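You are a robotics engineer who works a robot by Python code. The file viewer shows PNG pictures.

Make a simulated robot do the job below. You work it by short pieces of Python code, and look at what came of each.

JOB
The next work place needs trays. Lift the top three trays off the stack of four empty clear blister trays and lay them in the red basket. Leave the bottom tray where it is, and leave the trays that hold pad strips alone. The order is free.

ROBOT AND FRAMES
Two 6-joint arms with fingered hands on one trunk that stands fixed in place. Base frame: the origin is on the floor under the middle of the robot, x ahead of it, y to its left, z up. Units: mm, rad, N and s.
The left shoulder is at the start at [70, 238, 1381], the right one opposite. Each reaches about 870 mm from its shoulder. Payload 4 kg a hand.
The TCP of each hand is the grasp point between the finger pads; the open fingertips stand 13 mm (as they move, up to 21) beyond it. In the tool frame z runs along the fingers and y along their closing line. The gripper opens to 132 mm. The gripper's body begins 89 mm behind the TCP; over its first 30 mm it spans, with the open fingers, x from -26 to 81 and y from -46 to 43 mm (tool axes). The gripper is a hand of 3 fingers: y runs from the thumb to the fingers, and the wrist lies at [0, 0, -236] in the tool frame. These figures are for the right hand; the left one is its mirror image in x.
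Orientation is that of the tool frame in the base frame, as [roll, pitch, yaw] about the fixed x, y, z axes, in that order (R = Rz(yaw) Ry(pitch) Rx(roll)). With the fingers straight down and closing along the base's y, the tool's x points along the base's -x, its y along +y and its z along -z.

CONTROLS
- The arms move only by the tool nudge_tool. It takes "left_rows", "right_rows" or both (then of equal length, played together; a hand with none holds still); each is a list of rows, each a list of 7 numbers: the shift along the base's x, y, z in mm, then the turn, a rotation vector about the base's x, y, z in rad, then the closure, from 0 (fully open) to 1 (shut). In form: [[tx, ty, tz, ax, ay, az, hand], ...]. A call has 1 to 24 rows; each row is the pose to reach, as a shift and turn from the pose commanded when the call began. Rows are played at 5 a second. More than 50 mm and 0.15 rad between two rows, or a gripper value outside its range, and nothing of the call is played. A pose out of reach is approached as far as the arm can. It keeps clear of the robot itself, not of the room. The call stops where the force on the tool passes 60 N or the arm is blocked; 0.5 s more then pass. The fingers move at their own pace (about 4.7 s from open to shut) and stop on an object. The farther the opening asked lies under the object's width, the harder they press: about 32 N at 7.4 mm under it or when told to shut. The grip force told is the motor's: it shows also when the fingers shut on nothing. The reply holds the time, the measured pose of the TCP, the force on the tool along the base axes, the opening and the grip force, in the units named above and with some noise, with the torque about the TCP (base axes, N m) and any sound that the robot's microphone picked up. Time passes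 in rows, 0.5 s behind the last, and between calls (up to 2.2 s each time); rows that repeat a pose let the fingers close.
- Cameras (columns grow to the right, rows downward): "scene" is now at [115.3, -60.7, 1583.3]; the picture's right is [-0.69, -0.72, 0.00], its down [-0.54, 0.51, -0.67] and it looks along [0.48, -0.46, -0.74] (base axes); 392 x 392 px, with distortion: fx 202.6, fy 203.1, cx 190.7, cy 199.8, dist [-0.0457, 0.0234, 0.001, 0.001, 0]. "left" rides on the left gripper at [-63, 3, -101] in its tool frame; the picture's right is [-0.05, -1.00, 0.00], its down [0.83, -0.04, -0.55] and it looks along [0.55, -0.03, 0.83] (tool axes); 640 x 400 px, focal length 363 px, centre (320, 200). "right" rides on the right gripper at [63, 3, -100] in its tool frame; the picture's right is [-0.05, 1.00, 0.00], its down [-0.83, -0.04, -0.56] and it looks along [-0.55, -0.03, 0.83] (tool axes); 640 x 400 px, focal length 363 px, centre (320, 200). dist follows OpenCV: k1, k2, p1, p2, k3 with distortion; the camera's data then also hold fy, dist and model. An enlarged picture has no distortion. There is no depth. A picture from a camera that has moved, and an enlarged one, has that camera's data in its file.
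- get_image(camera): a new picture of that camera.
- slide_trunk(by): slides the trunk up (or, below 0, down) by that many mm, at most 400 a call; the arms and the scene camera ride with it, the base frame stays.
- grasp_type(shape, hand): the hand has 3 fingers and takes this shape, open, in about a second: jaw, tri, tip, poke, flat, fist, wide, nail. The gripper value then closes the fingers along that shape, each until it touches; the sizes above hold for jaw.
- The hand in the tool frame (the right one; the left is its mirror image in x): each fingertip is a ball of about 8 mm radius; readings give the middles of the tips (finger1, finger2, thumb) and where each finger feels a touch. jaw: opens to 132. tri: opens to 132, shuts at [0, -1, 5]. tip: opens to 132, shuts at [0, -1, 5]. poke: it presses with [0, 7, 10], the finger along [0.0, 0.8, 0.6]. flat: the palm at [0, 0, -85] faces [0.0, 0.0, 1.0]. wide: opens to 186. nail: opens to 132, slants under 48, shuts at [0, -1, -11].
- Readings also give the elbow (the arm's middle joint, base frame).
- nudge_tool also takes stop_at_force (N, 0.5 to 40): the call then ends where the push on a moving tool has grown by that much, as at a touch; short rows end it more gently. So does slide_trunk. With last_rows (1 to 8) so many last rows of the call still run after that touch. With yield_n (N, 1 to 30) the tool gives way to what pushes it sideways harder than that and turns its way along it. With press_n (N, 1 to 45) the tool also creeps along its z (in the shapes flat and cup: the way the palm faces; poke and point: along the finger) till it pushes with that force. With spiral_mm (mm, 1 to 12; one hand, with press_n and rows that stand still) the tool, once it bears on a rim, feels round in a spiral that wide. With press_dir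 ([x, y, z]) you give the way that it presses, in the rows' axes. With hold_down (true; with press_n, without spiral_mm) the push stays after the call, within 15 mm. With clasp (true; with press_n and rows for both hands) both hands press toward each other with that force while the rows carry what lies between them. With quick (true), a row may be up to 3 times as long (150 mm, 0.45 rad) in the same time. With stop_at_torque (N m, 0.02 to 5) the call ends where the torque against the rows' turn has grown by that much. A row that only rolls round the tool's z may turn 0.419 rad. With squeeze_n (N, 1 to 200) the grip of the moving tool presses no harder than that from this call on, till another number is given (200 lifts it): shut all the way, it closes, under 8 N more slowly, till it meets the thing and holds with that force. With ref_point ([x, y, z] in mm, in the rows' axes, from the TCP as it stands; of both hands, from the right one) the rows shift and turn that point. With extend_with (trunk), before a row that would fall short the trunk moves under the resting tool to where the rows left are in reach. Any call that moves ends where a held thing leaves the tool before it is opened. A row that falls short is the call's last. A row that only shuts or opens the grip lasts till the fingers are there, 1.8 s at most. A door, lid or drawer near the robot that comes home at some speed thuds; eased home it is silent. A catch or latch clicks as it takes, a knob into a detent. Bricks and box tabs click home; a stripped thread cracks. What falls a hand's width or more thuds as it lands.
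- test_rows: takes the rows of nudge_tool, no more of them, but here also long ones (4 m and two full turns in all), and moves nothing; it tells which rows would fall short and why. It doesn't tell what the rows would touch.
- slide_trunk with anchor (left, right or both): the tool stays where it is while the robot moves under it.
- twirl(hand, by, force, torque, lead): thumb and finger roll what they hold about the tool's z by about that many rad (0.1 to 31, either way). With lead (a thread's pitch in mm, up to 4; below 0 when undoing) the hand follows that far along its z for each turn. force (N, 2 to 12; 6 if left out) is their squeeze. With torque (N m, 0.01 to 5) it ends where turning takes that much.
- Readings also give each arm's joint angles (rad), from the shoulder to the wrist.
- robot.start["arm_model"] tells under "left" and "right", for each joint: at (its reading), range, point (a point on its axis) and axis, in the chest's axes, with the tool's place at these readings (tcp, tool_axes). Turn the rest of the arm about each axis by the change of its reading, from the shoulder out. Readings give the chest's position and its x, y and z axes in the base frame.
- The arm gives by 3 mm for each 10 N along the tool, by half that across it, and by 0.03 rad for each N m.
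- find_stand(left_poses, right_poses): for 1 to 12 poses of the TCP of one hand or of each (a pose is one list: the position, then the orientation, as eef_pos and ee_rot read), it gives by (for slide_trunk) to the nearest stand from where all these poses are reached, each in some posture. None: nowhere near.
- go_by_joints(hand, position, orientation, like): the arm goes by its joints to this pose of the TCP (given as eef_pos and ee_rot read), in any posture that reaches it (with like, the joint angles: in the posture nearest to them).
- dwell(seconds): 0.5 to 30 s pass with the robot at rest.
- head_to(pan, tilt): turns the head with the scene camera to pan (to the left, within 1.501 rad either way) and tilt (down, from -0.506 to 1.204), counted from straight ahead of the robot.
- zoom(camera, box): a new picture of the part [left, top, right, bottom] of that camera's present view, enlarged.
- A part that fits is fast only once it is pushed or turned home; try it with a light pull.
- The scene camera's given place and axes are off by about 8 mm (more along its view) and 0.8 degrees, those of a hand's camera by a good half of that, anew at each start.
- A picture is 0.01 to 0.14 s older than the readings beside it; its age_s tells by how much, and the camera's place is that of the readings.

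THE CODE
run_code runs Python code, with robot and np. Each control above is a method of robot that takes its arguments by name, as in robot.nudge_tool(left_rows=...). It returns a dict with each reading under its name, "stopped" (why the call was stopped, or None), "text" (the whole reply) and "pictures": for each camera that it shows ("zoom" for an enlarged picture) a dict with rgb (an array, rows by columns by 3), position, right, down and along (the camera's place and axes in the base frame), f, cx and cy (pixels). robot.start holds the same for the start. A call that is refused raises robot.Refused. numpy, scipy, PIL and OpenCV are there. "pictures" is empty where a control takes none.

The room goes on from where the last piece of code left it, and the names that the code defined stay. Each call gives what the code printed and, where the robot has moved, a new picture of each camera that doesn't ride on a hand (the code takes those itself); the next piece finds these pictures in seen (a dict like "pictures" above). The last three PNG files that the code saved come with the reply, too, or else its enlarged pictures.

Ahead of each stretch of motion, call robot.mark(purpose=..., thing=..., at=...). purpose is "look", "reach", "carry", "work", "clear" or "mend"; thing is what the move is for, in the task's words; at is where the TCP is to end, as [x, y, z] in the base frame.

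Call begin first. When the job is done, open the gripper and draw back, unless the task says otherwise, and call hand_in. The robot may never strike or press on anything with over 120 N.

Request:
begin()

```text
The code runs in /workdir/runs/start0.
time_s: 0.0
left_eef_pos: [544.8, 236.7, 968.5]
left_ee_rot: [3.14, -0.002, -3.14]
left_force: [-0.4, 0.3, -0.4]
left_ft_torque: [-0.04, 0.0, 0.02]
left_gripper_width: 132.1
left_finger_force: 0.2
left_shape: jaw
left_fingertips: [[-12.1, 73.6, 4.5], [11.8, 73.7, 4.7], [0.3, -74.8, 4.2]]
left_joint angles: [0.468, 0.0, 0.0, 1.513, 0.0, -1.981, 1.571]
left_elbow: [239.5, 234.7, 1106.3]
right_eef_pos: [314.6, -367.2, 969.0]
right_ee_rot: [3.139, -0.002, 3.141]
right_force: [-0.5, -0.2, 0.1]
right_ft_torque: [-0.01, -0.02, 0.01]
right_gripper_width: 131.4
right_finger_force: 0.0
right_shape: jaw
right_fingertips: [[11.4, 74.1, 5.4], [-12.9, 74.7, 5.4], [-0.3, -75.5, 4.3]]
right_joint angles: [-0.415, 1.131, 0.0, 2.262, -2.164, 1.508, 2.185]
right_elbow: [40.5, -527.7, 1243.5]
trunk travel left (down, up): [-826.0, 114.0]
chest position: [3.6, -0.7, 1380.3]
chest axes: [[1.0, 0.0002, -0.002], [-0.0002, 1.0, 0.0009], [0.002, -0.0009, 1.0]]
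head pan, tilt: [-0.763, 0.836]
at 0 s; pictures: scene
```

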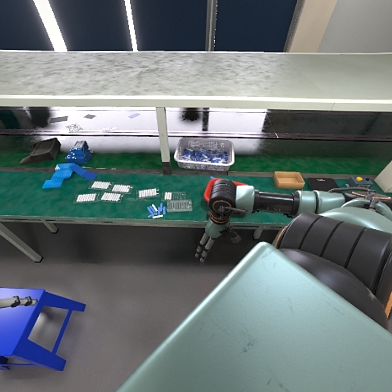

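```python
from PIL import Image
import json
print(robot.start.keys())
p=robot.start['pictures']['scene']
print({k:v for k,v in p.items() if k!='rgb'})
print(robot.start['arm_model'])
z=robot.zoom(camera='scene',box=[130,150,260,280])
z0=z['pictures']['zoom']
print({k:v for k,v in z0.items() if k!='rgb'}, z0['rgb'].shape)
Image.fromarray(z0['rgb']).save('z0.png')
r=robot.get_image(camera='right'); r0=r['pictures']['right']
Image.fromarray(r0['rgb']).save('r0.png')
l=robot.get_image(camera='left'); l0=l['pictures']['left']
Image.fromarray(l0['rgb']).save('l0.png')
```

```text
dict_keys(['stopped', 'text', 'time_s', 'left_eef_pos', 'left_ee_rot', 'left_force', 'left_ft_torque', 'left_gripper_width', 'left_finger_force', 'left_shape', 'left_fingertips', 'left_joint angles', 'left_elbow', 'right_eef_pos', 'right_ee_rot', 'right_force', 'right_ft_torque', 'right_gripper_width', 'right_finger_force', 'right_shape', 'right_fingertips', 'right_joint angles', 'right_elbow', 'trunk travel left (down, up)', 'chest position', 'chest axes', 'head pan, tilt', 'pictures', 'arm_model'])
{'position': array([ 115.3,  -60.7, 1583.3]), 'right': array([-0.6906, -0.7233,  0.0008]), 'down': array([-0.538 ,  0.513 , -0.6689]), 'along': array([ 0.4834, -0.4623, -0.7433]), 'f': 202.6, 'cx': 190.7, 'cy': 199.8, 'fy': 203.1, 'dist': array([-0.0457,  0.0234,  0.001 ,  0.001 ,  0.    ]), 'model': 'radial', 'age_s': 0.026}
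{'left': {'at': [0.4681, 0.0, 0.0, 1.51407, 0.0, -1.98112, 1.5708], 'range': [[-1.15192, 2.96706], [-0.40143, 2.56563], [0.0, 0.0], [0.03491, 2.51327], [-2.86234, 2.86234], [-2.00713, 2.00713], [-3.00197, 3.00197]], 'point': [[67.2, 169.1, 0.4], [67.2, 238.9, 0.4], [110.8, 238.8, -85.4], [239.1, 238.7, -271.9], [343.6, 238.7, -258.7], [540.0, 238.7, -172.6], [540.2, 238.7, -227.6]], 'axis': [[0.0, -1.0, 0.0009], [0.8915, 0.0004, 0.453], [0.0, 0.0, 0.0], [0.0, -1.0, 0.0008], [-0.9158, -0.0003, -0.4016], [0.0, -1.0, 0.0008], [-0.0029, 0.0008, 1.0]], 'slides': [False, False, False, False, False, False, False], 'tcp': [540.7, 238.6, -408.9], 'tool_axes': [[-1.0, 0.0, -0.0029], [0.0, 1.0, -0.0008], [0.0029, -0.0008, -1.0]]}, 'right': {'at': [-0.41469, 1.13028, 0.0, 2.26125, -2.16351, 1.50814, 2.18585], 'range': [[-1.15192, 2.96706], [-0.40143, 2.56563], [0.0, 0.0], [0.03491, 2.51327], [-2.86234, 2.86234], [-2.00713, 2.00713], [-3.00197, 3.00197]], 'point': [[67.2, -166.7, 0.7], [67.2, -236.5, 0.8], [50.8, -323.5, -36.7], [39.8, -526.5, -136.2], [135.6, -489.3, -158.9], [310.5, -365.7, -172.0], [310.6, -365.7, -227.0]], 'axis': [[0.0, -1.0, 0.0009], [-0.9161, 0.0003, 0.401], [0.0, 0.0, 0.0], [0.3627, -0.4256, 0.829], [0.8151, 0.576, -0.0609], [-0.5772, 0.8166, -0.002], [0.0026, -0.0007, -1.0]], 'slides': [False, False, False, False, False, False, False], 'tcp': [311.1, -365.9, -408.4], 'tool_axes': [[-1.0, -0.0003, -0.0026], [-0.0003, 1.0, -0.0007], [0.0026, -0.0007, -1.0]]}}
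{'position': array([ 115.3,  -60.7, 1583.3]), 'right': array([-0.6906, -0.7233,  0.0008]), 'down': array([-0.538 ,  0.513 , -0.6689]), 'along': array([ 0.4834, -0.4623, -0.7433]), 'f': 604.7, 'cx': 183.1, 'cy': 150.1, 'age_s': 0.026} (392, 392, 3)
at 0 s; pictures: z0.png, r0.png, l0.png
```

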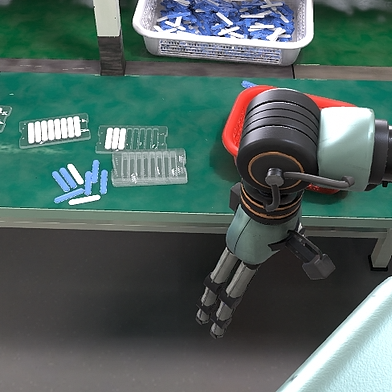

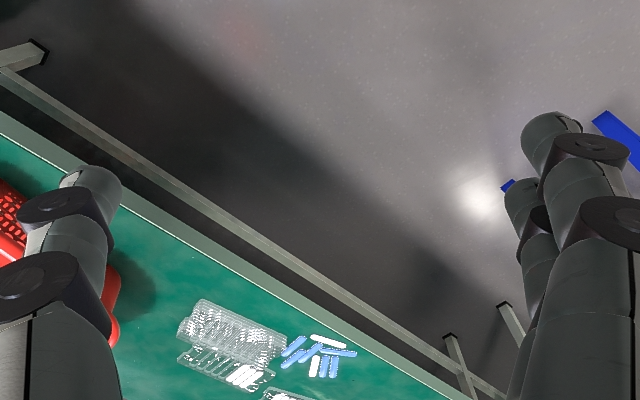

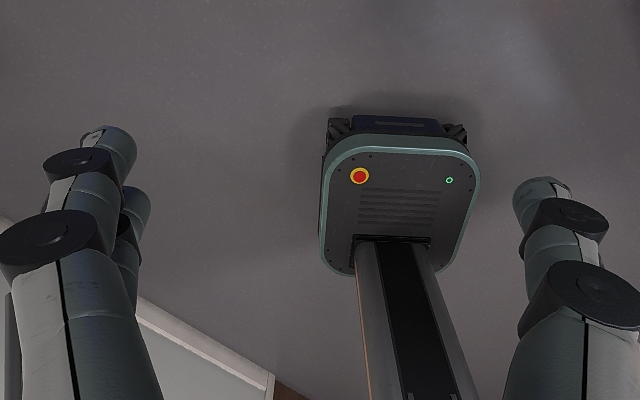

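```python
def Z(cam,box,name,size=None):
    z=robot.zoom(camera=cam,box=box)['pictures']['zoom']
    im=Image.fromarray(z['rgb'])
    if size: im=im.resize((int(im.width*size),int(im.height*size)),Image.LANCZOS)
    im.save(name); return z
z1=Z('scene',[158,182,200,224],'z1.png',2.5)
z2=Z('right',[165,285,305,400],'z2.png',2)
z3=Z('scene',[195,165,255,225],'z3.png',2)
for z in (z1,z2,z3,r0): print({k:v for k,v in z.items() if k!='rgb'}, z['rgb'].shape)
```

```text
{'position': array([ 115.3,  -60.7, 1583.3]), 'right': array([-0.6906, -0.7233,  0.0008]), 'down': array([-0.538 ,  0.513 , -0.6689]), 'along': array([ 0.4834, -0.4623, -0.7433]), 'f': 1885.8, 'cx': 305.3, 'cy': 166.0, 'age_s': 0.026} (392, 392, 3)
{'position': array([ 253.3, -364.6, 1071.3]), 'right': array([5.130e-02, 9.987e-01, 6.000e-04]), 'down': array([ 0.8315, -0.043 ,  0.5539]), 'along': array([ 0.5532, -0.028 , -0.8325]), 'f': 1263.1, 'cx': 615.7, 'cy': -295.7, 'age_s': 0.037} (400, 640, 3)
{'position': array([ 115.3,  -60.7, 1583.3]), 'right': array([-0.6906, -0.7233,  0.0008]), 'down': array([-0.538 ,  0.513 , -0.6689]), 'along': array([ 0.4834, -0.4623, -0.7433]), 'f': 1317.1, 'cx': -28.1, 'cy': 227.6, 'age_s': 0.026} (392, 392, 3)
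{'position': array([ 253.3, -364.6, 1071.3]), 'right': array([5.130e-02, 9.987e-01, 6.000e-04]), 'down': array([ 0.8315, -0.043 ,  0.5539]), 'along': array([ 0.5532, -0.028 , -0.8325]), 'f': 363.1, 'cx': 320.0, 'cy': 200.0, 'age_s': 0.037} (400, 640, 3)
at 0 s; pictures: z1.png, z2.png, z3.png
```

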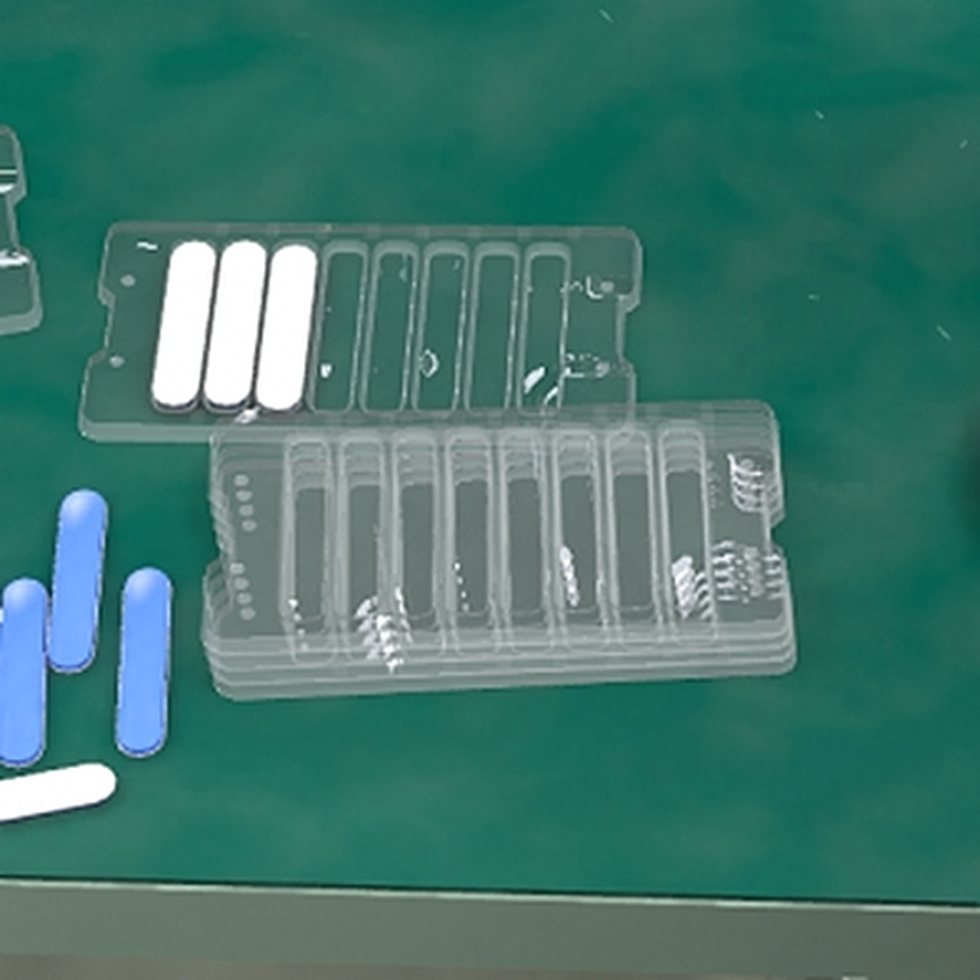

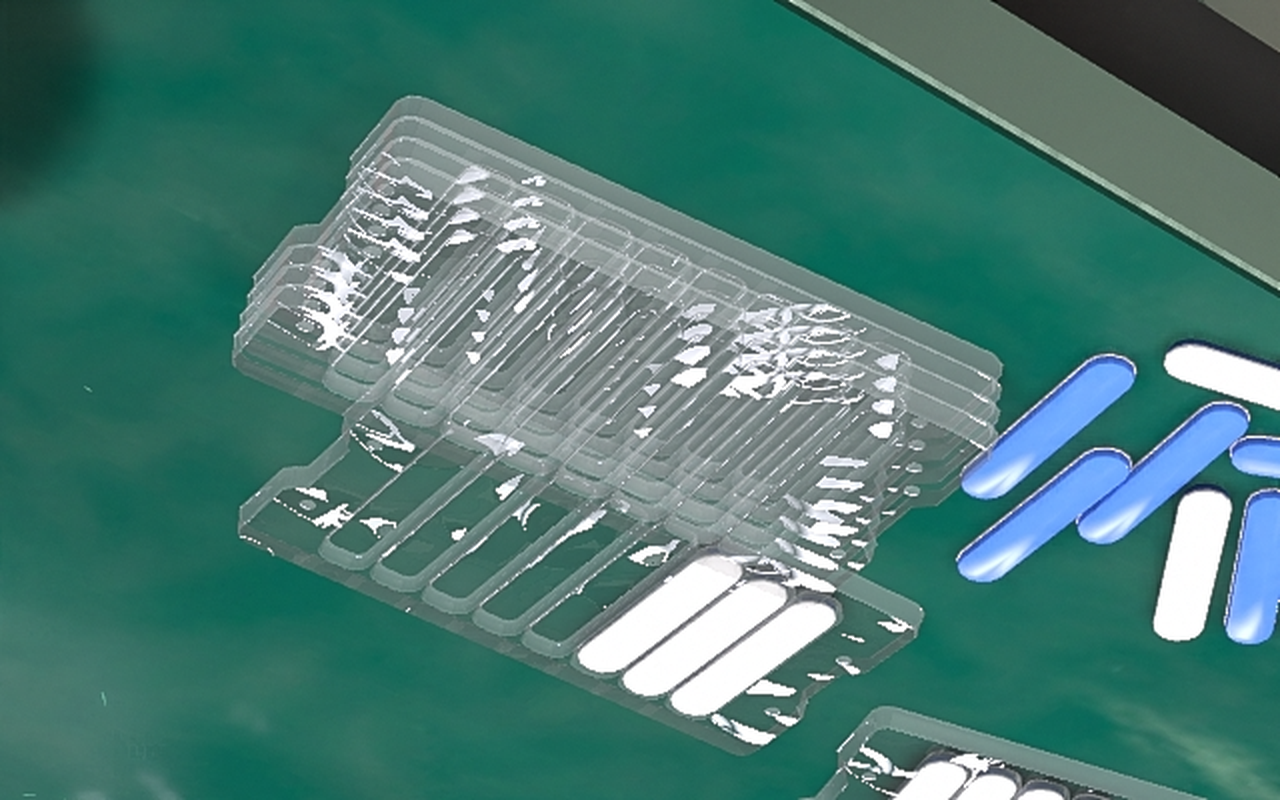

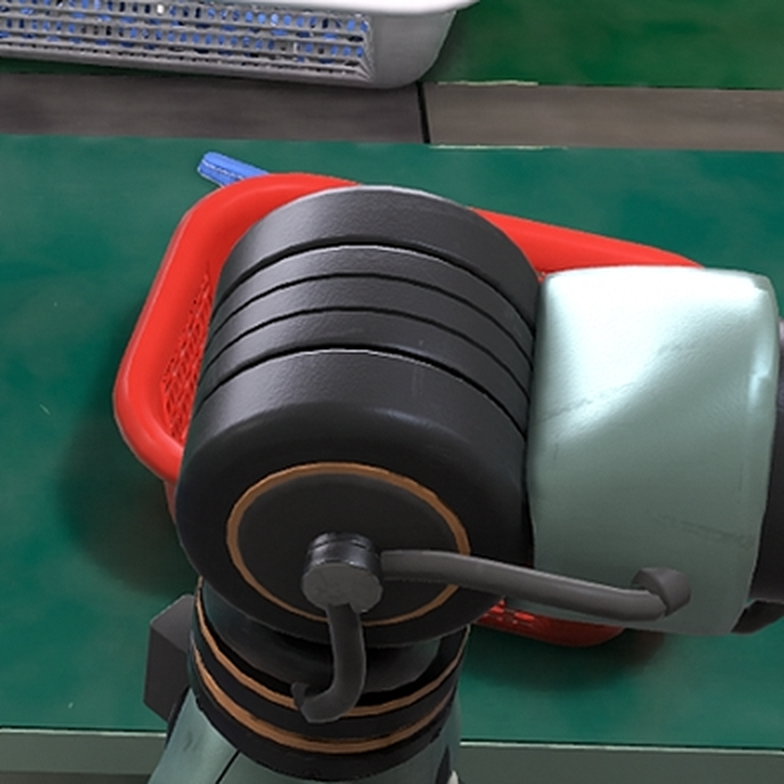

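```python
def ray(p,u,v,s=1):
    u=u/s; v=v/s
    d=p['along']+p['right']*(u-p['cx'])/p['f']+p['down']*(v-p['cy'])/p.get('fy',p['f'])
    return np.array(p['position'],float), d/np.linalg.norm(d)
def tri(*rays):
    A=np.zeros((3,3));b=np.zeros(3)
    for o,d in rays:
        M=np.eye(3)-np.outer(d,d);A+=M;b+=M@o
    x=np.linalg.solve(A,b)
    return x,[round(float(np.linalg.norm(np.cross(x-o,d))),1) for o,d in rays]
def onz(r,z):
    o,d=r; return o+d*(z-o[2])/d[2]
def proj(p,X,s=1):
    d=np.array(X)-p['position']; w=d@p['along']
    return np.array([p['cx']+p['f']*(d@p['right'])/w, p['cy']+p.get('fy',p['f'])*(d@p['down'])/w])*s
np.set_printoptions(precision=2,suppress=True)
for n,a,b in [('A',(144,660),(1048,425)),('B',(78,578),(1043,513)),('w3',(286,326),(660,614)),('w1',(184,323),(755,658)),
  ('stack bottom near right',(795,671),(408,93)),('bottom near left',(220,700),(1005,360)),('tray far right',(640,228),(236,533)),('tray far left',(108,222),(753,760)),
  ('dot top near left',(238,569),(912,491)),('dot bot near left',(247,614),(917,424))]:
    print(n,*tri(ray(z1,*a,2.5),ray(z2,*b,2)))
z4=Z('right',[172,292,242,352],'z4.png',2)
z5=Z('right',[232,322,302,382],'z5.png',2)
z6=Z('scene',[60,130,390,260],'z6.png',3)
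```

```text
A [ 688.89 -420.36  768.75] [3.0, 3.0]
B [ 717.19 -424.05  769.36] [2.8, 2.8]
w3 [ 739.47 -504.57  775.39] [2.6, 2.6]
w1 [ 757.02 -487.86  775.1 ] [2.5, 2.5]
stack bottom near right [ 582.76 -520.    774.39] [3.0, 3.0]
bottom near left [ 669.7  -426.55  767.29] [3.5, 3.5]
tray far right [ 701.75 -582.19  779.66] [1.3, 1.3]
tray far left [ 793.69 -494.15  776.89] [2.1, 2.1]
dot top near left [ 682.28 -444.15  786.44] [3.2, 3.2]
dot bot near left [ 680.44 -444.01  773.17] [3.6, 3.6]
at 0 s; pictures: z4.png, z5.png, z6.png
```

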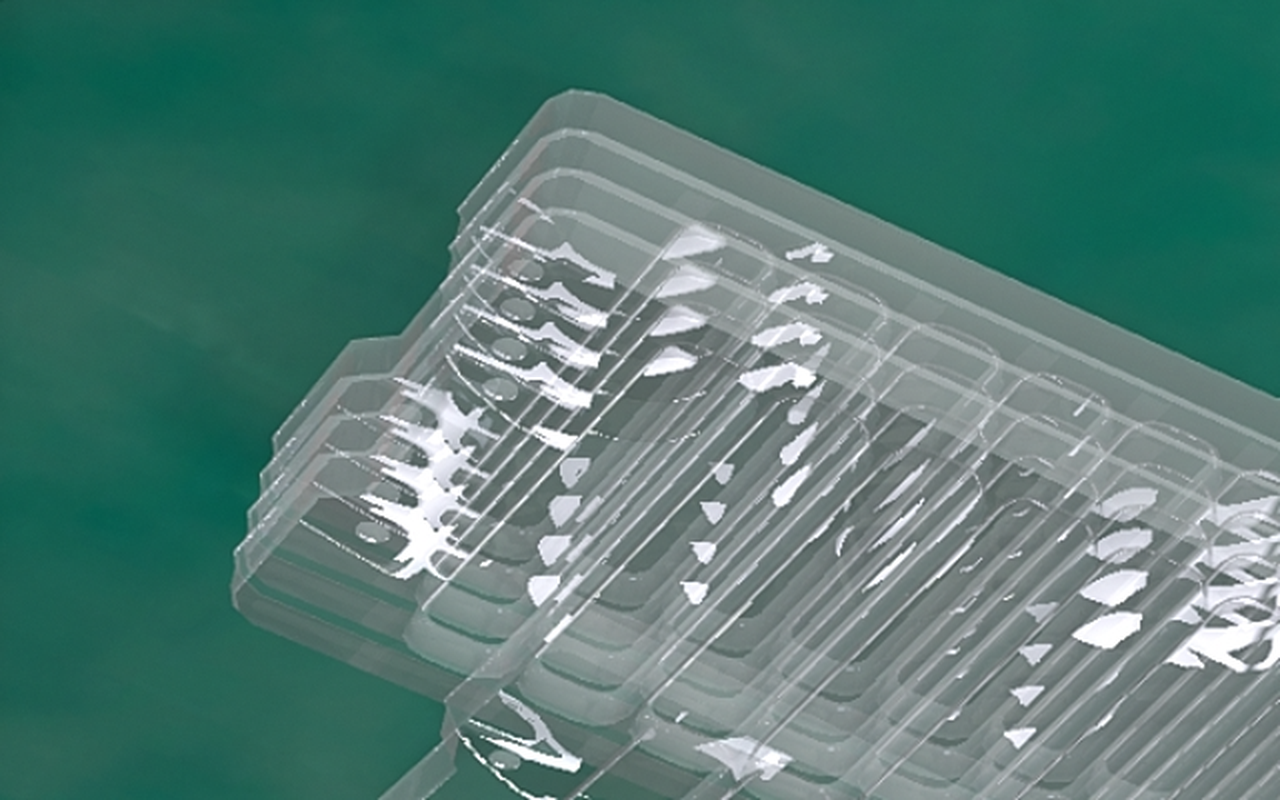

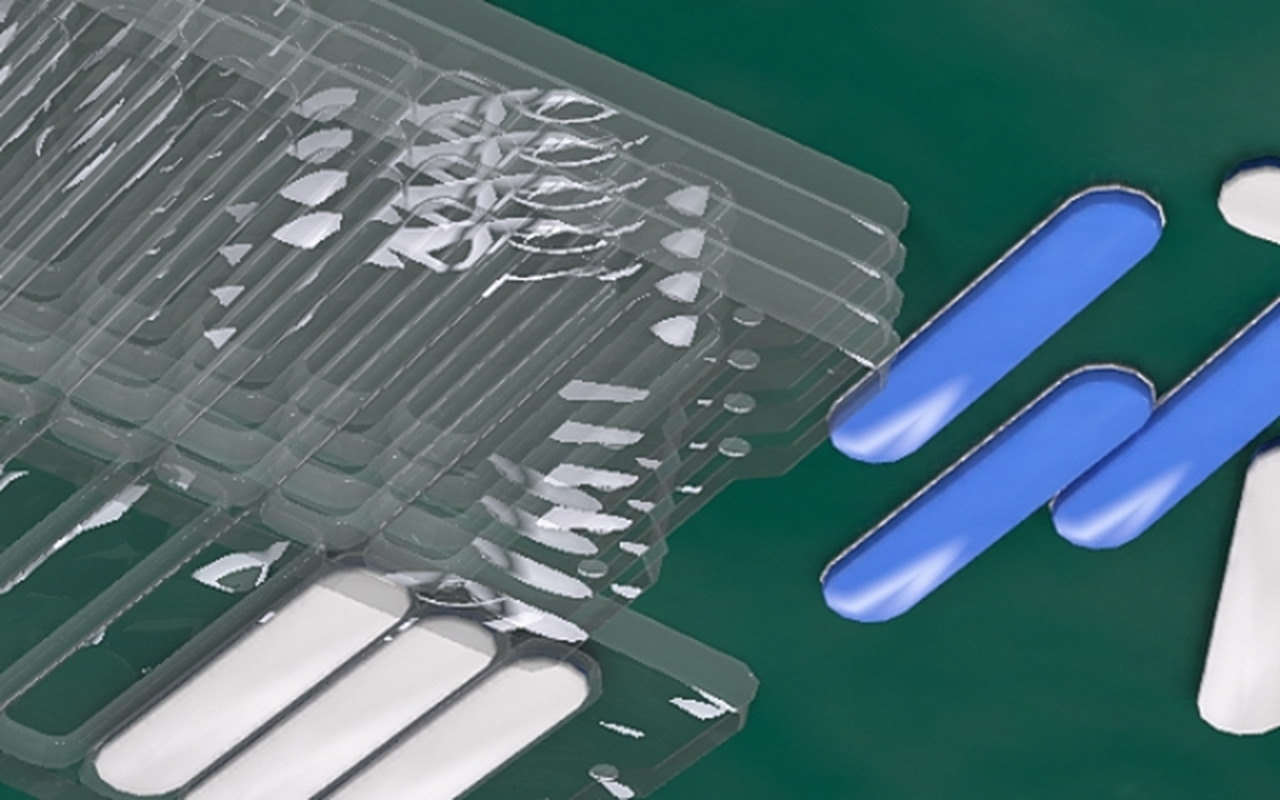

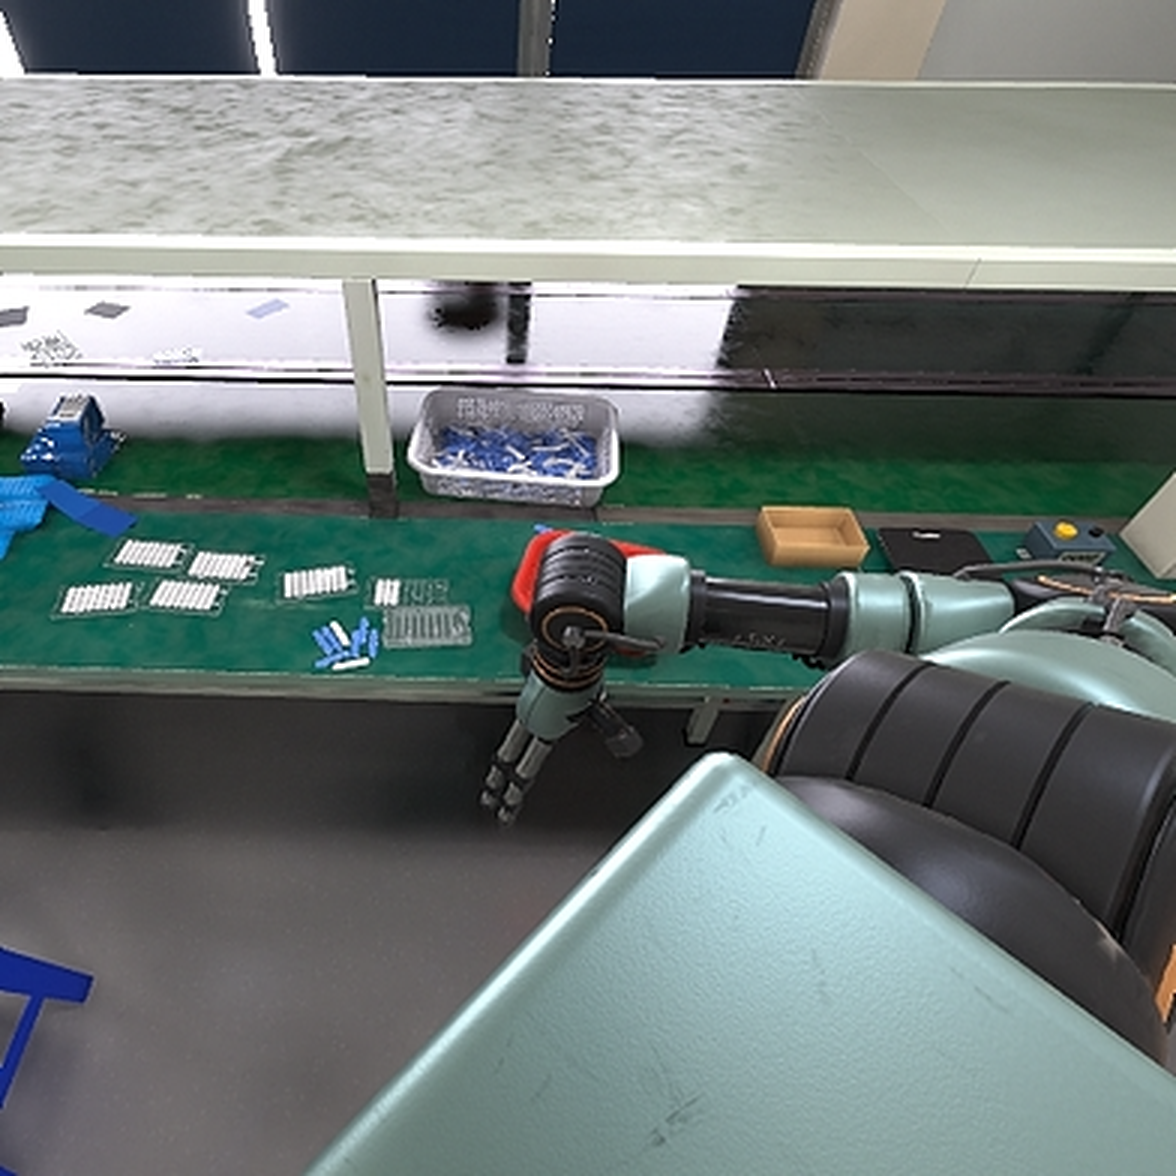

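```python
import cv2
def rect(p,c,ang,z,half=(130,100),k=5,grid=True):
    a=np.array([np.cos(ang),np.sin(ang),0]); b=np.array([-np.sin(ang),np.cos(ang),0])
    us=np.arange(-half[0]*k,half[0]*k)/k; vs=np.arange(-half[1]*k,half[1]*k)/k
    U,V=np.meshgrid(us,vs)
    # picture right = -a , picture down = +b
    X=np.array([c[0],c[1],z])-U[...,None]*a+V[...,None]*b
    d=X-p['position']; w=d@p['along']
    mx=p['cx']+p['f']*(d@p['right'])/w-0.5; my=p['cy']+p['f']*(d@p['down'])/w-0.5
    im=cv2.remap(p['rgb'],mx.astype('f4'),my.astype('f4'),cv2.INTER_CUBIC)
    if grid:
        for u in range(-half[0]//10*10,half[0],10):
            for v in range(-half[1]//10*10,half[1],10):
                cv2.circle(im,((u+half[0])*k,(v+half[1])*k),3 if (u%50==0 and v%50==0) else 1,(255,255,0),-1)
    return im
c=(650,-497);ang=np.radians(47)
Image.fromarray(rect(z1,c,ang,767)).save('a.png')
Image.fromarray(rect(z2,c,ang,767)).save('b.png')
```

```text
at 0 s; pictures: a.png, b.png
```

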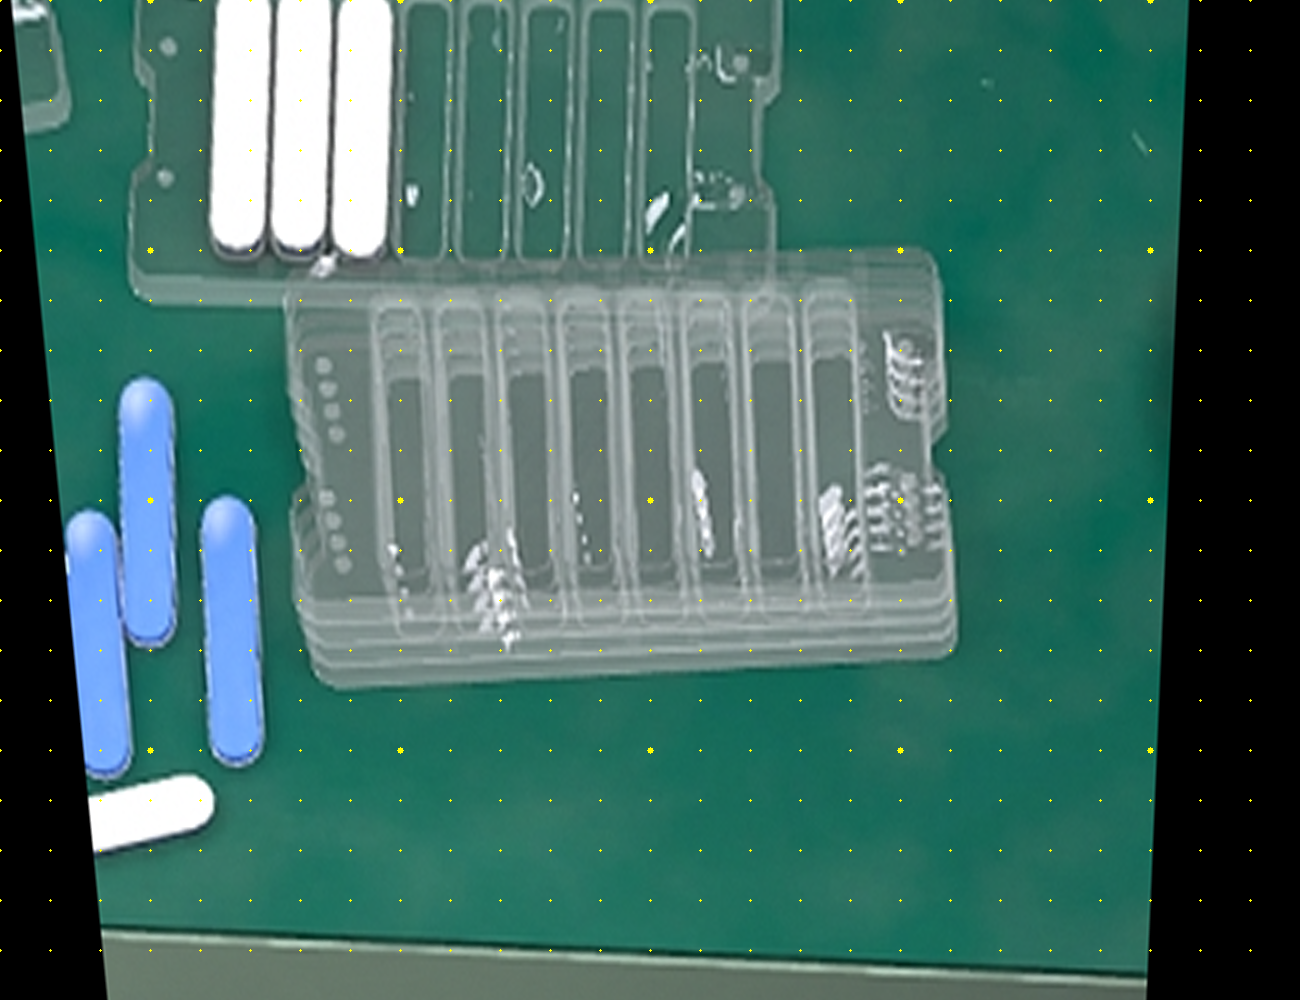

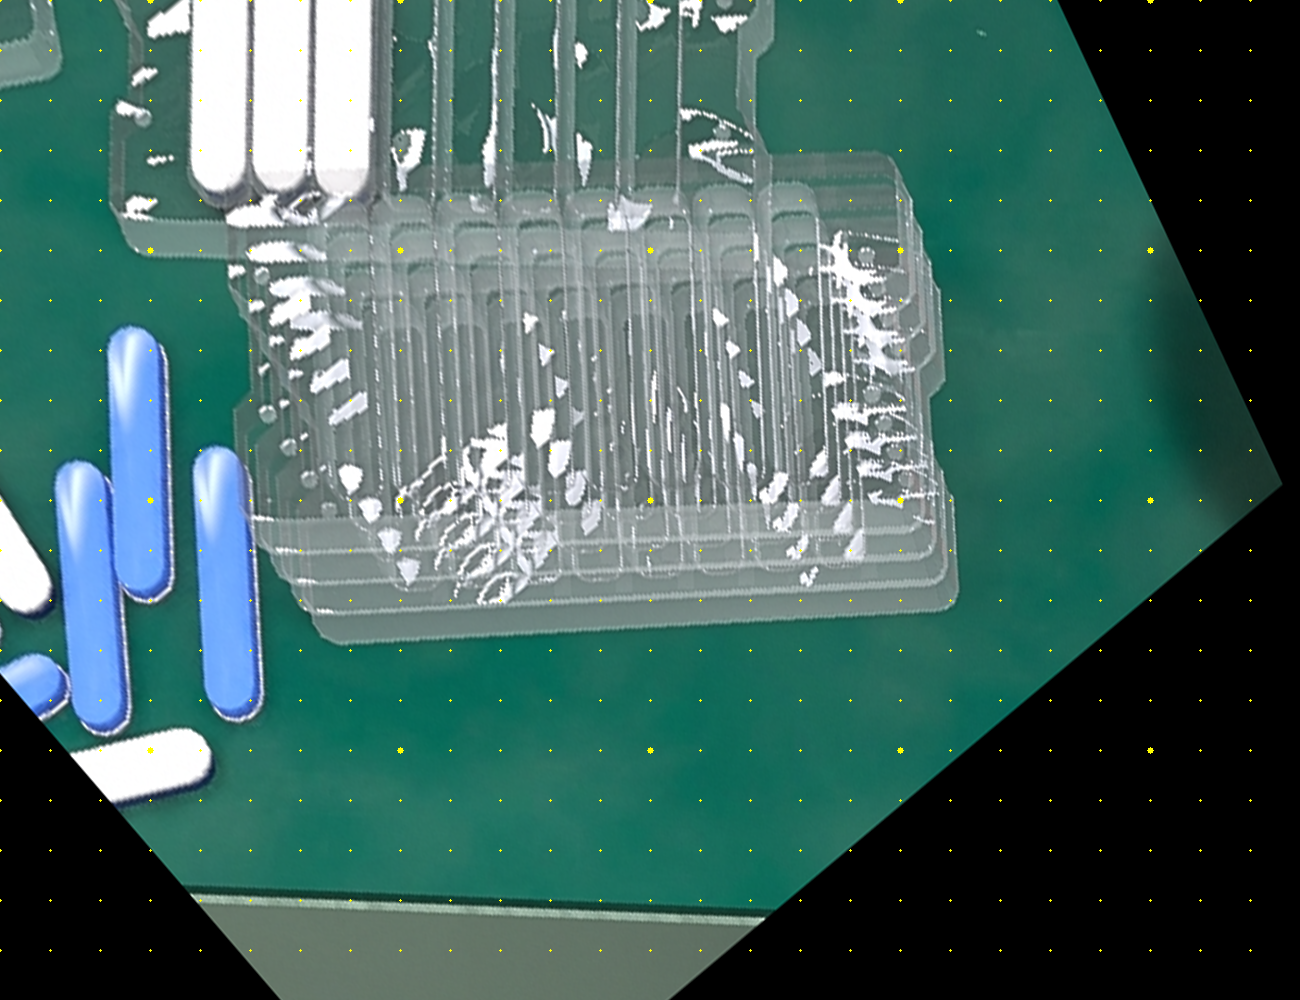

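```python
from scipy.spatial.transform import Rotation as Ro
def toolR(yang,tilt=0,t2=0):
    # yang: azimuth of tool y ; tilt about closing axis so fingers point away from robot
    y=np.array([np.cos(yang),np.sin(yang),0]); z=np.array([0,0,-1.]); x=np.cross(y,z)
    out=x if x@np.array([1,-1,0])>0 else -x
    z2=z*np.cos(tilt)+out*np.sin(tilt); x2=np.cross(y,z2)
    R=np.c_[x2,y,z2]
    return Ro.from_rotvec(out*t2).as_matrix()@R
def pose(p,R): return list(map(float,p))+list(map(float,Ro.from_matrix(R).as_euler('xyz')))
for ya in (49.7,229.7):
  for t in (0,5,10,15,20,30):
    r=robot.find_stand(right_poses=[pose([652,-497,783],toolR(np.radians(ya),np.radians(t)))])
    print(ya,t,r['text'])
print('post',onz(ray(z0,110,75),767))
for uv in [(115,410),(215,185),(700,262),(600,640),(170,500)]:
    print(uv,onz(ray(z3,*uv,2),767),onz(ray(z3,*uv,2),850))
z7=Z('scene',[0,260,130,390],'z7.png',2)
z8=Z('right',[0,150,200,360],'z8.png',1.5)
z9=Z('right',[480,90,640,210],'z9.png',1)
```

```text
49.7 0 by: None
49.7 5 by: None
49.7 10 by: -300.0
49.7 15 by: -300.0
49.7 20 by: -300.0
49.7 30 by: -400.0
229.7 0 by: None
229.7 5 by: None
229.7 10 by: -300.0
229.7 15 by: -300.0
229.7 20 by: -300.0
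229.7 30 by: -400.0
post [ 898.69 -602.87  767.  ]
(115, 410) [ 614.77 -638.66  767.  ] [ 563.98 -579.89  850.  ]
(215, 185) [ 680.98 -773.88  767.  ] [ 623.46 -701.37  850.  ]
(700, 262) [ 497.11 -892.94  767.  ] [ 458.28 -808.32  850.  ]
(600, 640) [ 398.02 -687.36  767.  ] [ 369.28 -623.64  850.  ]
(170, 500) [ 564.17 -618.55  767.  ] [ 518.53 -561.82  850.  ]
at 0 s; pictures: scene, z7.png, z8.png, z9.png
```

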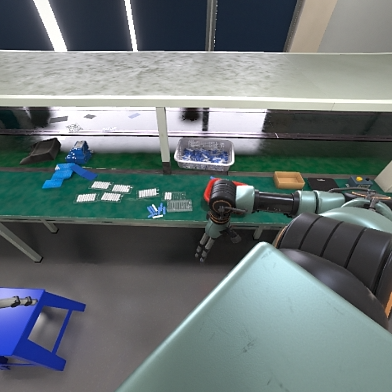

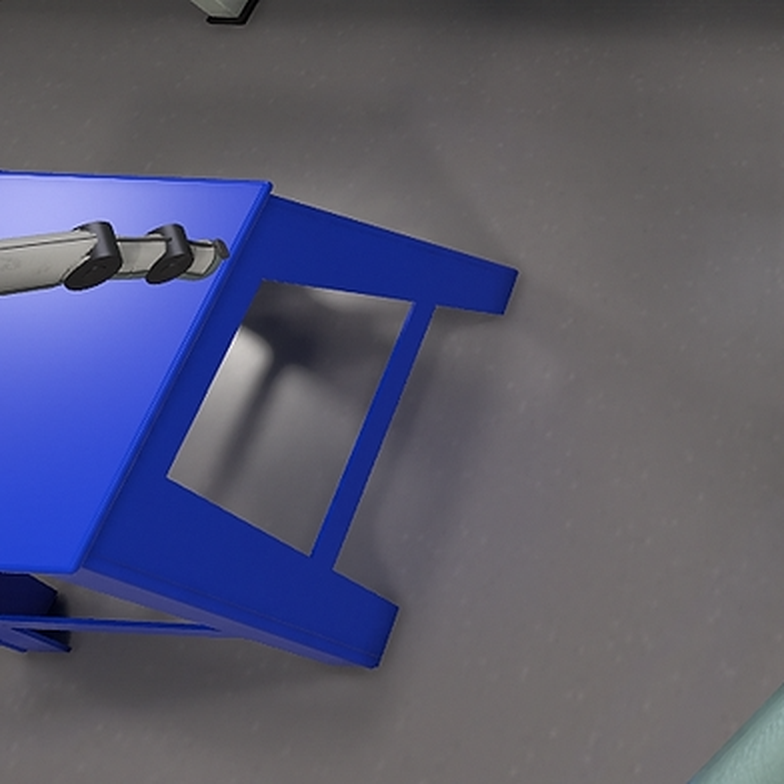

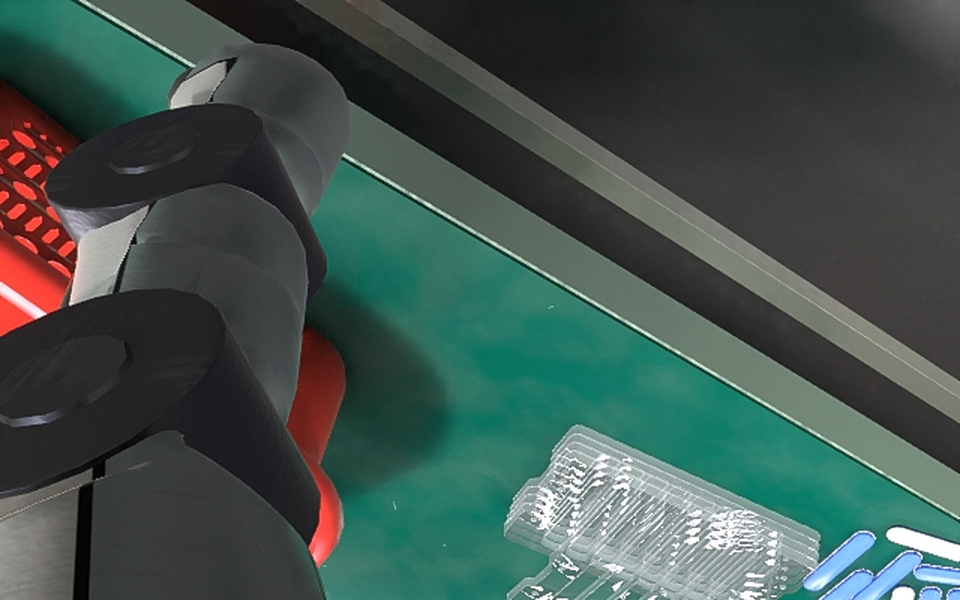

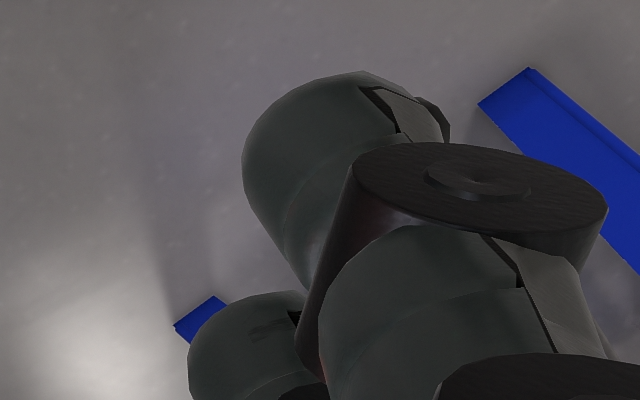

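```python
f1=onz(ray(z7,518,270,2),0); f2=onz(ray(z7,378,667,2),0); print('feet',f1,f2)
for h in (400,450,500,550): print(h,onz(ray(z7,270,183,2),h),onz(ray(z7,76,571,2),h))
print('basket rim corner',tri(ray(z3,116,420,2),ray(z8,338,510,1.5)))
from scipy.optimize import least_squares
AM=robot.start['arm_model']['right']
def fk(q):
    R=np.eye(3);t=np.zeros(3);pts=[]
    for i in range(7):
        ax=np.array(AM['axis'][i]);pt=np.array(AM['point'][i])
        pts.append(R@pt+t)
        if np.linalg.norm(ax)<.5: continue
        Ri=Ro.from_rotvec(ax/np.linalg.norm(ax)*(q[i]-AM['at'][i])).as_matrix()
        t=R@(pt-Ri@pt)+t; R=R@Ri
    return R@np.array(AM['tcp'])+t, R@np.array(AM['tool_axes']).T, pts
idx=[0,1,3,4,5,6]
def ik(p,R,chest,q0=None):
    q0=np.array(AM['at'] if q0 is None else q0)
    def f(x):
        q=np.zeros(7);q[idx]=x
        P,Rr,_=fk(q)
        return np.r_[P+chest-p,300*Ro.from_matrix(Rr@R.T).as_rotvec()]
    lo=np.array(AM['range'])[idx,0];hi=np.array(AM['range'])[idx,1]
    s=least_squares(f,np.clip(q0[idx],lo+1e-3,hi-1e-3),bounds=(lo,hi))
    q=np.zeros(7);q[idx]=s.x
    return q,np.linalg.norm(s.fun),fk(q)[2][3]+chest
for dz in (-200,-250,-300,-350):
  ch=np.array([3.6,-.7,1380.3+dz])
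  for t in (8,10,15,20):
    q,e,el=ik(np.array([652,-497,783.]),toolR(np.radians(49.7),np.radians(t)),ch)
    print(dz,t,'stack',q,round(e,1),el)
  for t in (10,15,20):
    q,e,el=ik(np.array([495,-690,790.]),toolR(np.radians(35),np.radians(t)),ch)
    print(dz,t,'   basket',q,round(e,1),el)
```

```text
feet [933.33 210.77   0.  ] [675.36 474.03   0.  ]
400 [964.08 280.68 400.  ] [757.6  489.85 400.  ]
450 [928.22 266.25 450.  ] [730.46 466.59 450.  ]
500 [892.35 251.83 500.  ] [703.32 443.33 500.  ]
550 [856.49 237.4  550.  ] [676.18 420.06 550.  ]
basket rim corner (array([ 580.19, -601.56,  816.83]), [1.6, 1.6])
-200 8 stack [ 0.87  0.45  0.    0.74 -2.86  1.51  1.94] 18.4 [ 311.27 -375.81 1018.09]
-200 10 stack [ 0.83  0.45  0.    0.8  -2.86  1.5   1.96] 17.9 [ 304.74 -376.45 1009.36]
-200 15 stack [ 0.74  0.46  0.    0.94 -2.86  1.48  2.  ] 18.9 [ 287.34 -378.87  989.64]
-200 20 stack [ 0.66  0.47  0.    1.07 -2.86  1.44  2.03] 22.4 [ 269.3  -382.32  973.37]
-200 10    basket [ 0.56  0.88  0.    0.88 -2.51  1.48  2.02] 0.0 [ 205.76 -483.72 1024.16]
-200 15    basket [ 0.43  0.91  0.    1.03 -2.47  1.42  2.11] 0.0 [ 180.32 -490.79 1015.83]
-200 20    basket [ 0.32  0.94  0.    1.15 -2.47  1.35  2.21] 0.0 [ 158.23 -497.02 1012.37]
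-250 8 stack [ 0.9   0.46  0.    0.85 -2.86  1.64  1.96] 16.7 [ 313.63 -380.8   976.1 ]
-250 10 stack [ 0.86  0.47  0.    0.9  -2.86  1.63  1.98] 16.2 [ 307.77 -381.56  967.95]
-250 15 stack [ 0.78  0.48  0.    1.04 -2.86  1.6   2.01] 16.9 [ 292.02 -384.22  949.28]
-250 20 stack [ 0.69  0.49  0.    1.16 -2.86  1.56  2.05] 19.6 [ 275.26 -387.92  933.38]
-250 10    basket [ 0.58  0.93  0.    0.98 -2.47  1.59  2.05] 0.0 [ 201.28 -494.46  988.24]
-250 15    basket [ 0.45  0.98  0.    1.12 -2.43  1.52  2.14] 0.0 [ 176.44 -502.77  983.01]
-250 20    basket [ 0.33  1.02  0.    1.23 -2.41  1.44  2.24] 0.0 [ 154.14 -510.55  982.93]
-300 8 stack [ 0.94  0.48  0.    0.92 -2.86  1.76  1.97] 17.2 [ 318.74 -385.19  938.86]
-300 10 stack [ 0.91  0.48  0.    0.97 -2.86  1.75  1.98] 16.6 [ 313.69 -385.99  931.18]
-300 15 stack [ 0.83  0.49  0.    1.1  -2.86  1.72  2.01] 16.5 [ 299.86 -388.72  913.22]
-300 20 stack [ 0.75  0.51  0.    1.22 -2.86  1.68  2.05] 18.4 [ 284.7  -392.47  897.38]
-300 10    basket [ 0.64  0.97  0.    1.03 -2.47  1.7   2.06] 0.0 [ 203.61 -501.57  954.26]
-300 15    basket [ 0.51  1.02  0.    1.17 -2.4   1.63  2.15] 0.0 [ 178.55 -510.93  950.42]
-300 20    basket [ 0.38  1.08  0.    1.29 -2.36  1.54  2.25] 0.0 [ 155.17 -520.09  952.75]
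-350 8 stack [ 1.    0.49  0.    0.97 -2.86  1.86  1.97] 20.0 [ 325.24 -388.98  905.28]
-350 10 stack [ 0.97  0.5   0.    1.02 -2.86  1.85  1.98] 19.1 [ 321.04 -389.8   898.04]
-350 15 stack [ 0.9   0.51  0.    1.14 -2.86  1.82  2.01] 18.4 [ 309.31 -392.48  880.72]
-350 20 stack [ 0.83  0.52  0.    1.25 -2.86  1.78  2.04] 19.2 [ 296.05 -396.11  864.9 ]
-350 10    basket [ 0.74  0.99  0.    1.05 -2.5   1.81  2.04] 0.0 [ 212.56 -504.5   921.25]
-350 15    basket [ 0.61  1.05  0.    1.19 -2.42  1.74  2.14] 0.0 [ 187.24 -514.59  916.59]
-350 20    basket [ 0.47  1.11  0.    1.31 -2.35  1.65  2.23] 0.0 [ 162.36 -524.78  919.14]
at 0 s; pictures: none, as the robot has not moved
```

```python
qa=np.array([.85,.45,0,.85,.2,-1.6,1.96])
for dz in (-150,-200,-250,-300):
  ch=np.array([3.6,-.7,1380.3+dz])
  for t in (6,8,10,15):
    q,e,el=ik(np.array([652,-497,783.]),toolR(np.radians(229.7),np.radians(t)),ch,qa)
    q2,e2,el=ik(np.array([645,-490,900.]),toolR(np.radians(229.7),np.radians(t)),ch,qa)
    q3,e3,el=ik(np.array([510,-720,785.]),toolR(np.radians(215),np.radians(t)),ch,qa)
    print(dz,t,q,round(e,1),q2,round(e2,1),q3,round(e3,1))
za=Z('scene',[130,85,200,180],'za.png',2.5)
zb=Z('scene',[290,85,392,200],'zb.png',2.5)
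```

```text
-150 6 [ 1.1   0.39  0.    0.19  0.14 -1.21  1.89] 8.2 [ 0.98  0.43  0.    0.78  0.2  -1.7   1.96] 0.0 [ 0.97  0.77  0.    0.19  0.4  -1.19  1.75] 19.5
-150 8 [ 1.1   0.38  0.    0.19  0.13 -1.19  1.9 ] 2.5 [ 0.93  0.43  0.    0.85  0.21 -1.7   1.97] 0.0 [ 0.97  0.77  0.    0.19  0.39 -1.16  1.75] 13.6
-150 10 [ 0.98  0.38  0.    0.41  0.15 -1.26  1.93] 0.0 [ 0.89  0.44  0.    0.92  0.21 -1.69  1.99] 0.0 [ 0.96  0.77  0.    0.19  0.39 -1.13  1.76] 7.7
-150 15 [ 0.81  0.39  0.    0.69  0.16 -1.3   1.99] 0.0 [ 0.8   0.44  0.    1.07  0.2  -1.67  2.03] 0.0 [ 0.73  0.79  0.    0.5   0.48 -1.18  1.88] 0.0
-200 6 [ 1.06  0.4   0.    0.43  0.16 -1.42  1.91] 0.0 [ 1.03  0.44  0.    0.84  0.19 -1.81  1.95] 0.0 [ 1.07  0.8   0.    0.19  0.34 -1.29  1.74] 7.8
-200 8 [ 0.97  0.41  0.    0.57  0.17 -1.46  1.94] 0.0 [ 0.99  0.44  0.    0.91  0.2  -1.81  1.97] 0.0 [ 1.07  0.8   0.    0.19  0.33 -1.26  1.74] 1.7
-200 10 [ 0.91  0.41  0.    0.68  0.18 -1.47  1.96] 0.0 [ 0.95  0.45  0.    0.97  0.2  -1.8   1.98] 0.0 [ 0.88  0.81  0.    0.45  0.44 -1.34  1.82] 0.0
-200 15 [ 0.8   0.41  0.    0.86  0.18 -1.47  2.01] 0.0 [ 0.87  0.45  0.    1.11  0.19 -1.78  2.02] 0.0 [ 0.65  0.85  0.    0.73  0.54 -1.34  1.95] 0.0
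-250 6 [ 1.03  0.42  0.    0.63  0.18 -1.6   1.93] 0.0 [ 1.11  0.44  0.    0.85  0.17 -1.9   1.94] 0.0 [ 1.1   0.82  0.    0.29  0.32 -1.43  1.75] 0.0
-250 8 [ 0.97  0.43  0.    0.73  0.19 -1.61  1.95] 0.0 [ 1.07  0.45  0.    0.92  0.17 -1.9   1.96] 0.0 [ 0.93  0.84  0.    0.52  0.43 -1.49  1.82] 0.0
-250 10 [ 0.93  0.43  0.    0.81  0.19 -1.61  1.97] 0.0 [ 1.04  0.45  0.    0.99  0.18 -1.9   1.97] 0.0 [ 0.83  0.86  0.    0.64  0.49 -1.5   1.87] 0.0
-250 15 [ 0.83  0.43  0.    0.97  0.19 -1.6   2.01] 0.0 [ 0.95  0.46  0.    1.13  0.18 -1.88  2.  ] 0.0 [ 0.65  0.9   0.    0.85  0.58 -1.47  1.98] 0.0
-300 6 [ 1.07  0.44  0.    0.72  0.17 -1.73  1.93] 0.0 [ 1.22  0.44  0.    0.83  0.13 -1.97  1.92] 0.0 [ 1.06  0.86  0.    0.5   0.36 -1.6   1.79] 0.0
-300 8 [ 1.02  0.44  0.    0.81  0.18 -1.73  1.95] 0.0 [ 1.18  0.44  0.    0.9   0.14 -1.98  1.93] 0.0 [ 0.95  0.88  0.    0.63  0.43 -1.62  1.84] 0.0
-300 10 [ 0.97  0.44  0.    0.88  0.19 -1.73  1.97] 0.0 [ 1.14  0.45  0.    0.97  0.14 -1.98  1.95] 0.0 [ 0.87  0.9   0.    0.73  0.49 -1.62  1.89] 0.0
-300 15 [ 0.88  0.45  0.    1.03  0.19 -1.71  2.  ] 0.0 [ 1.05  0.45  0.    1.12  0.15 -1.96  1.97] 0.0 [ 0.7   0.94  0.    0.92  0.58 -1.58  1.99] 0.0
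at 0 s; pictures: za.png, zb.png
```

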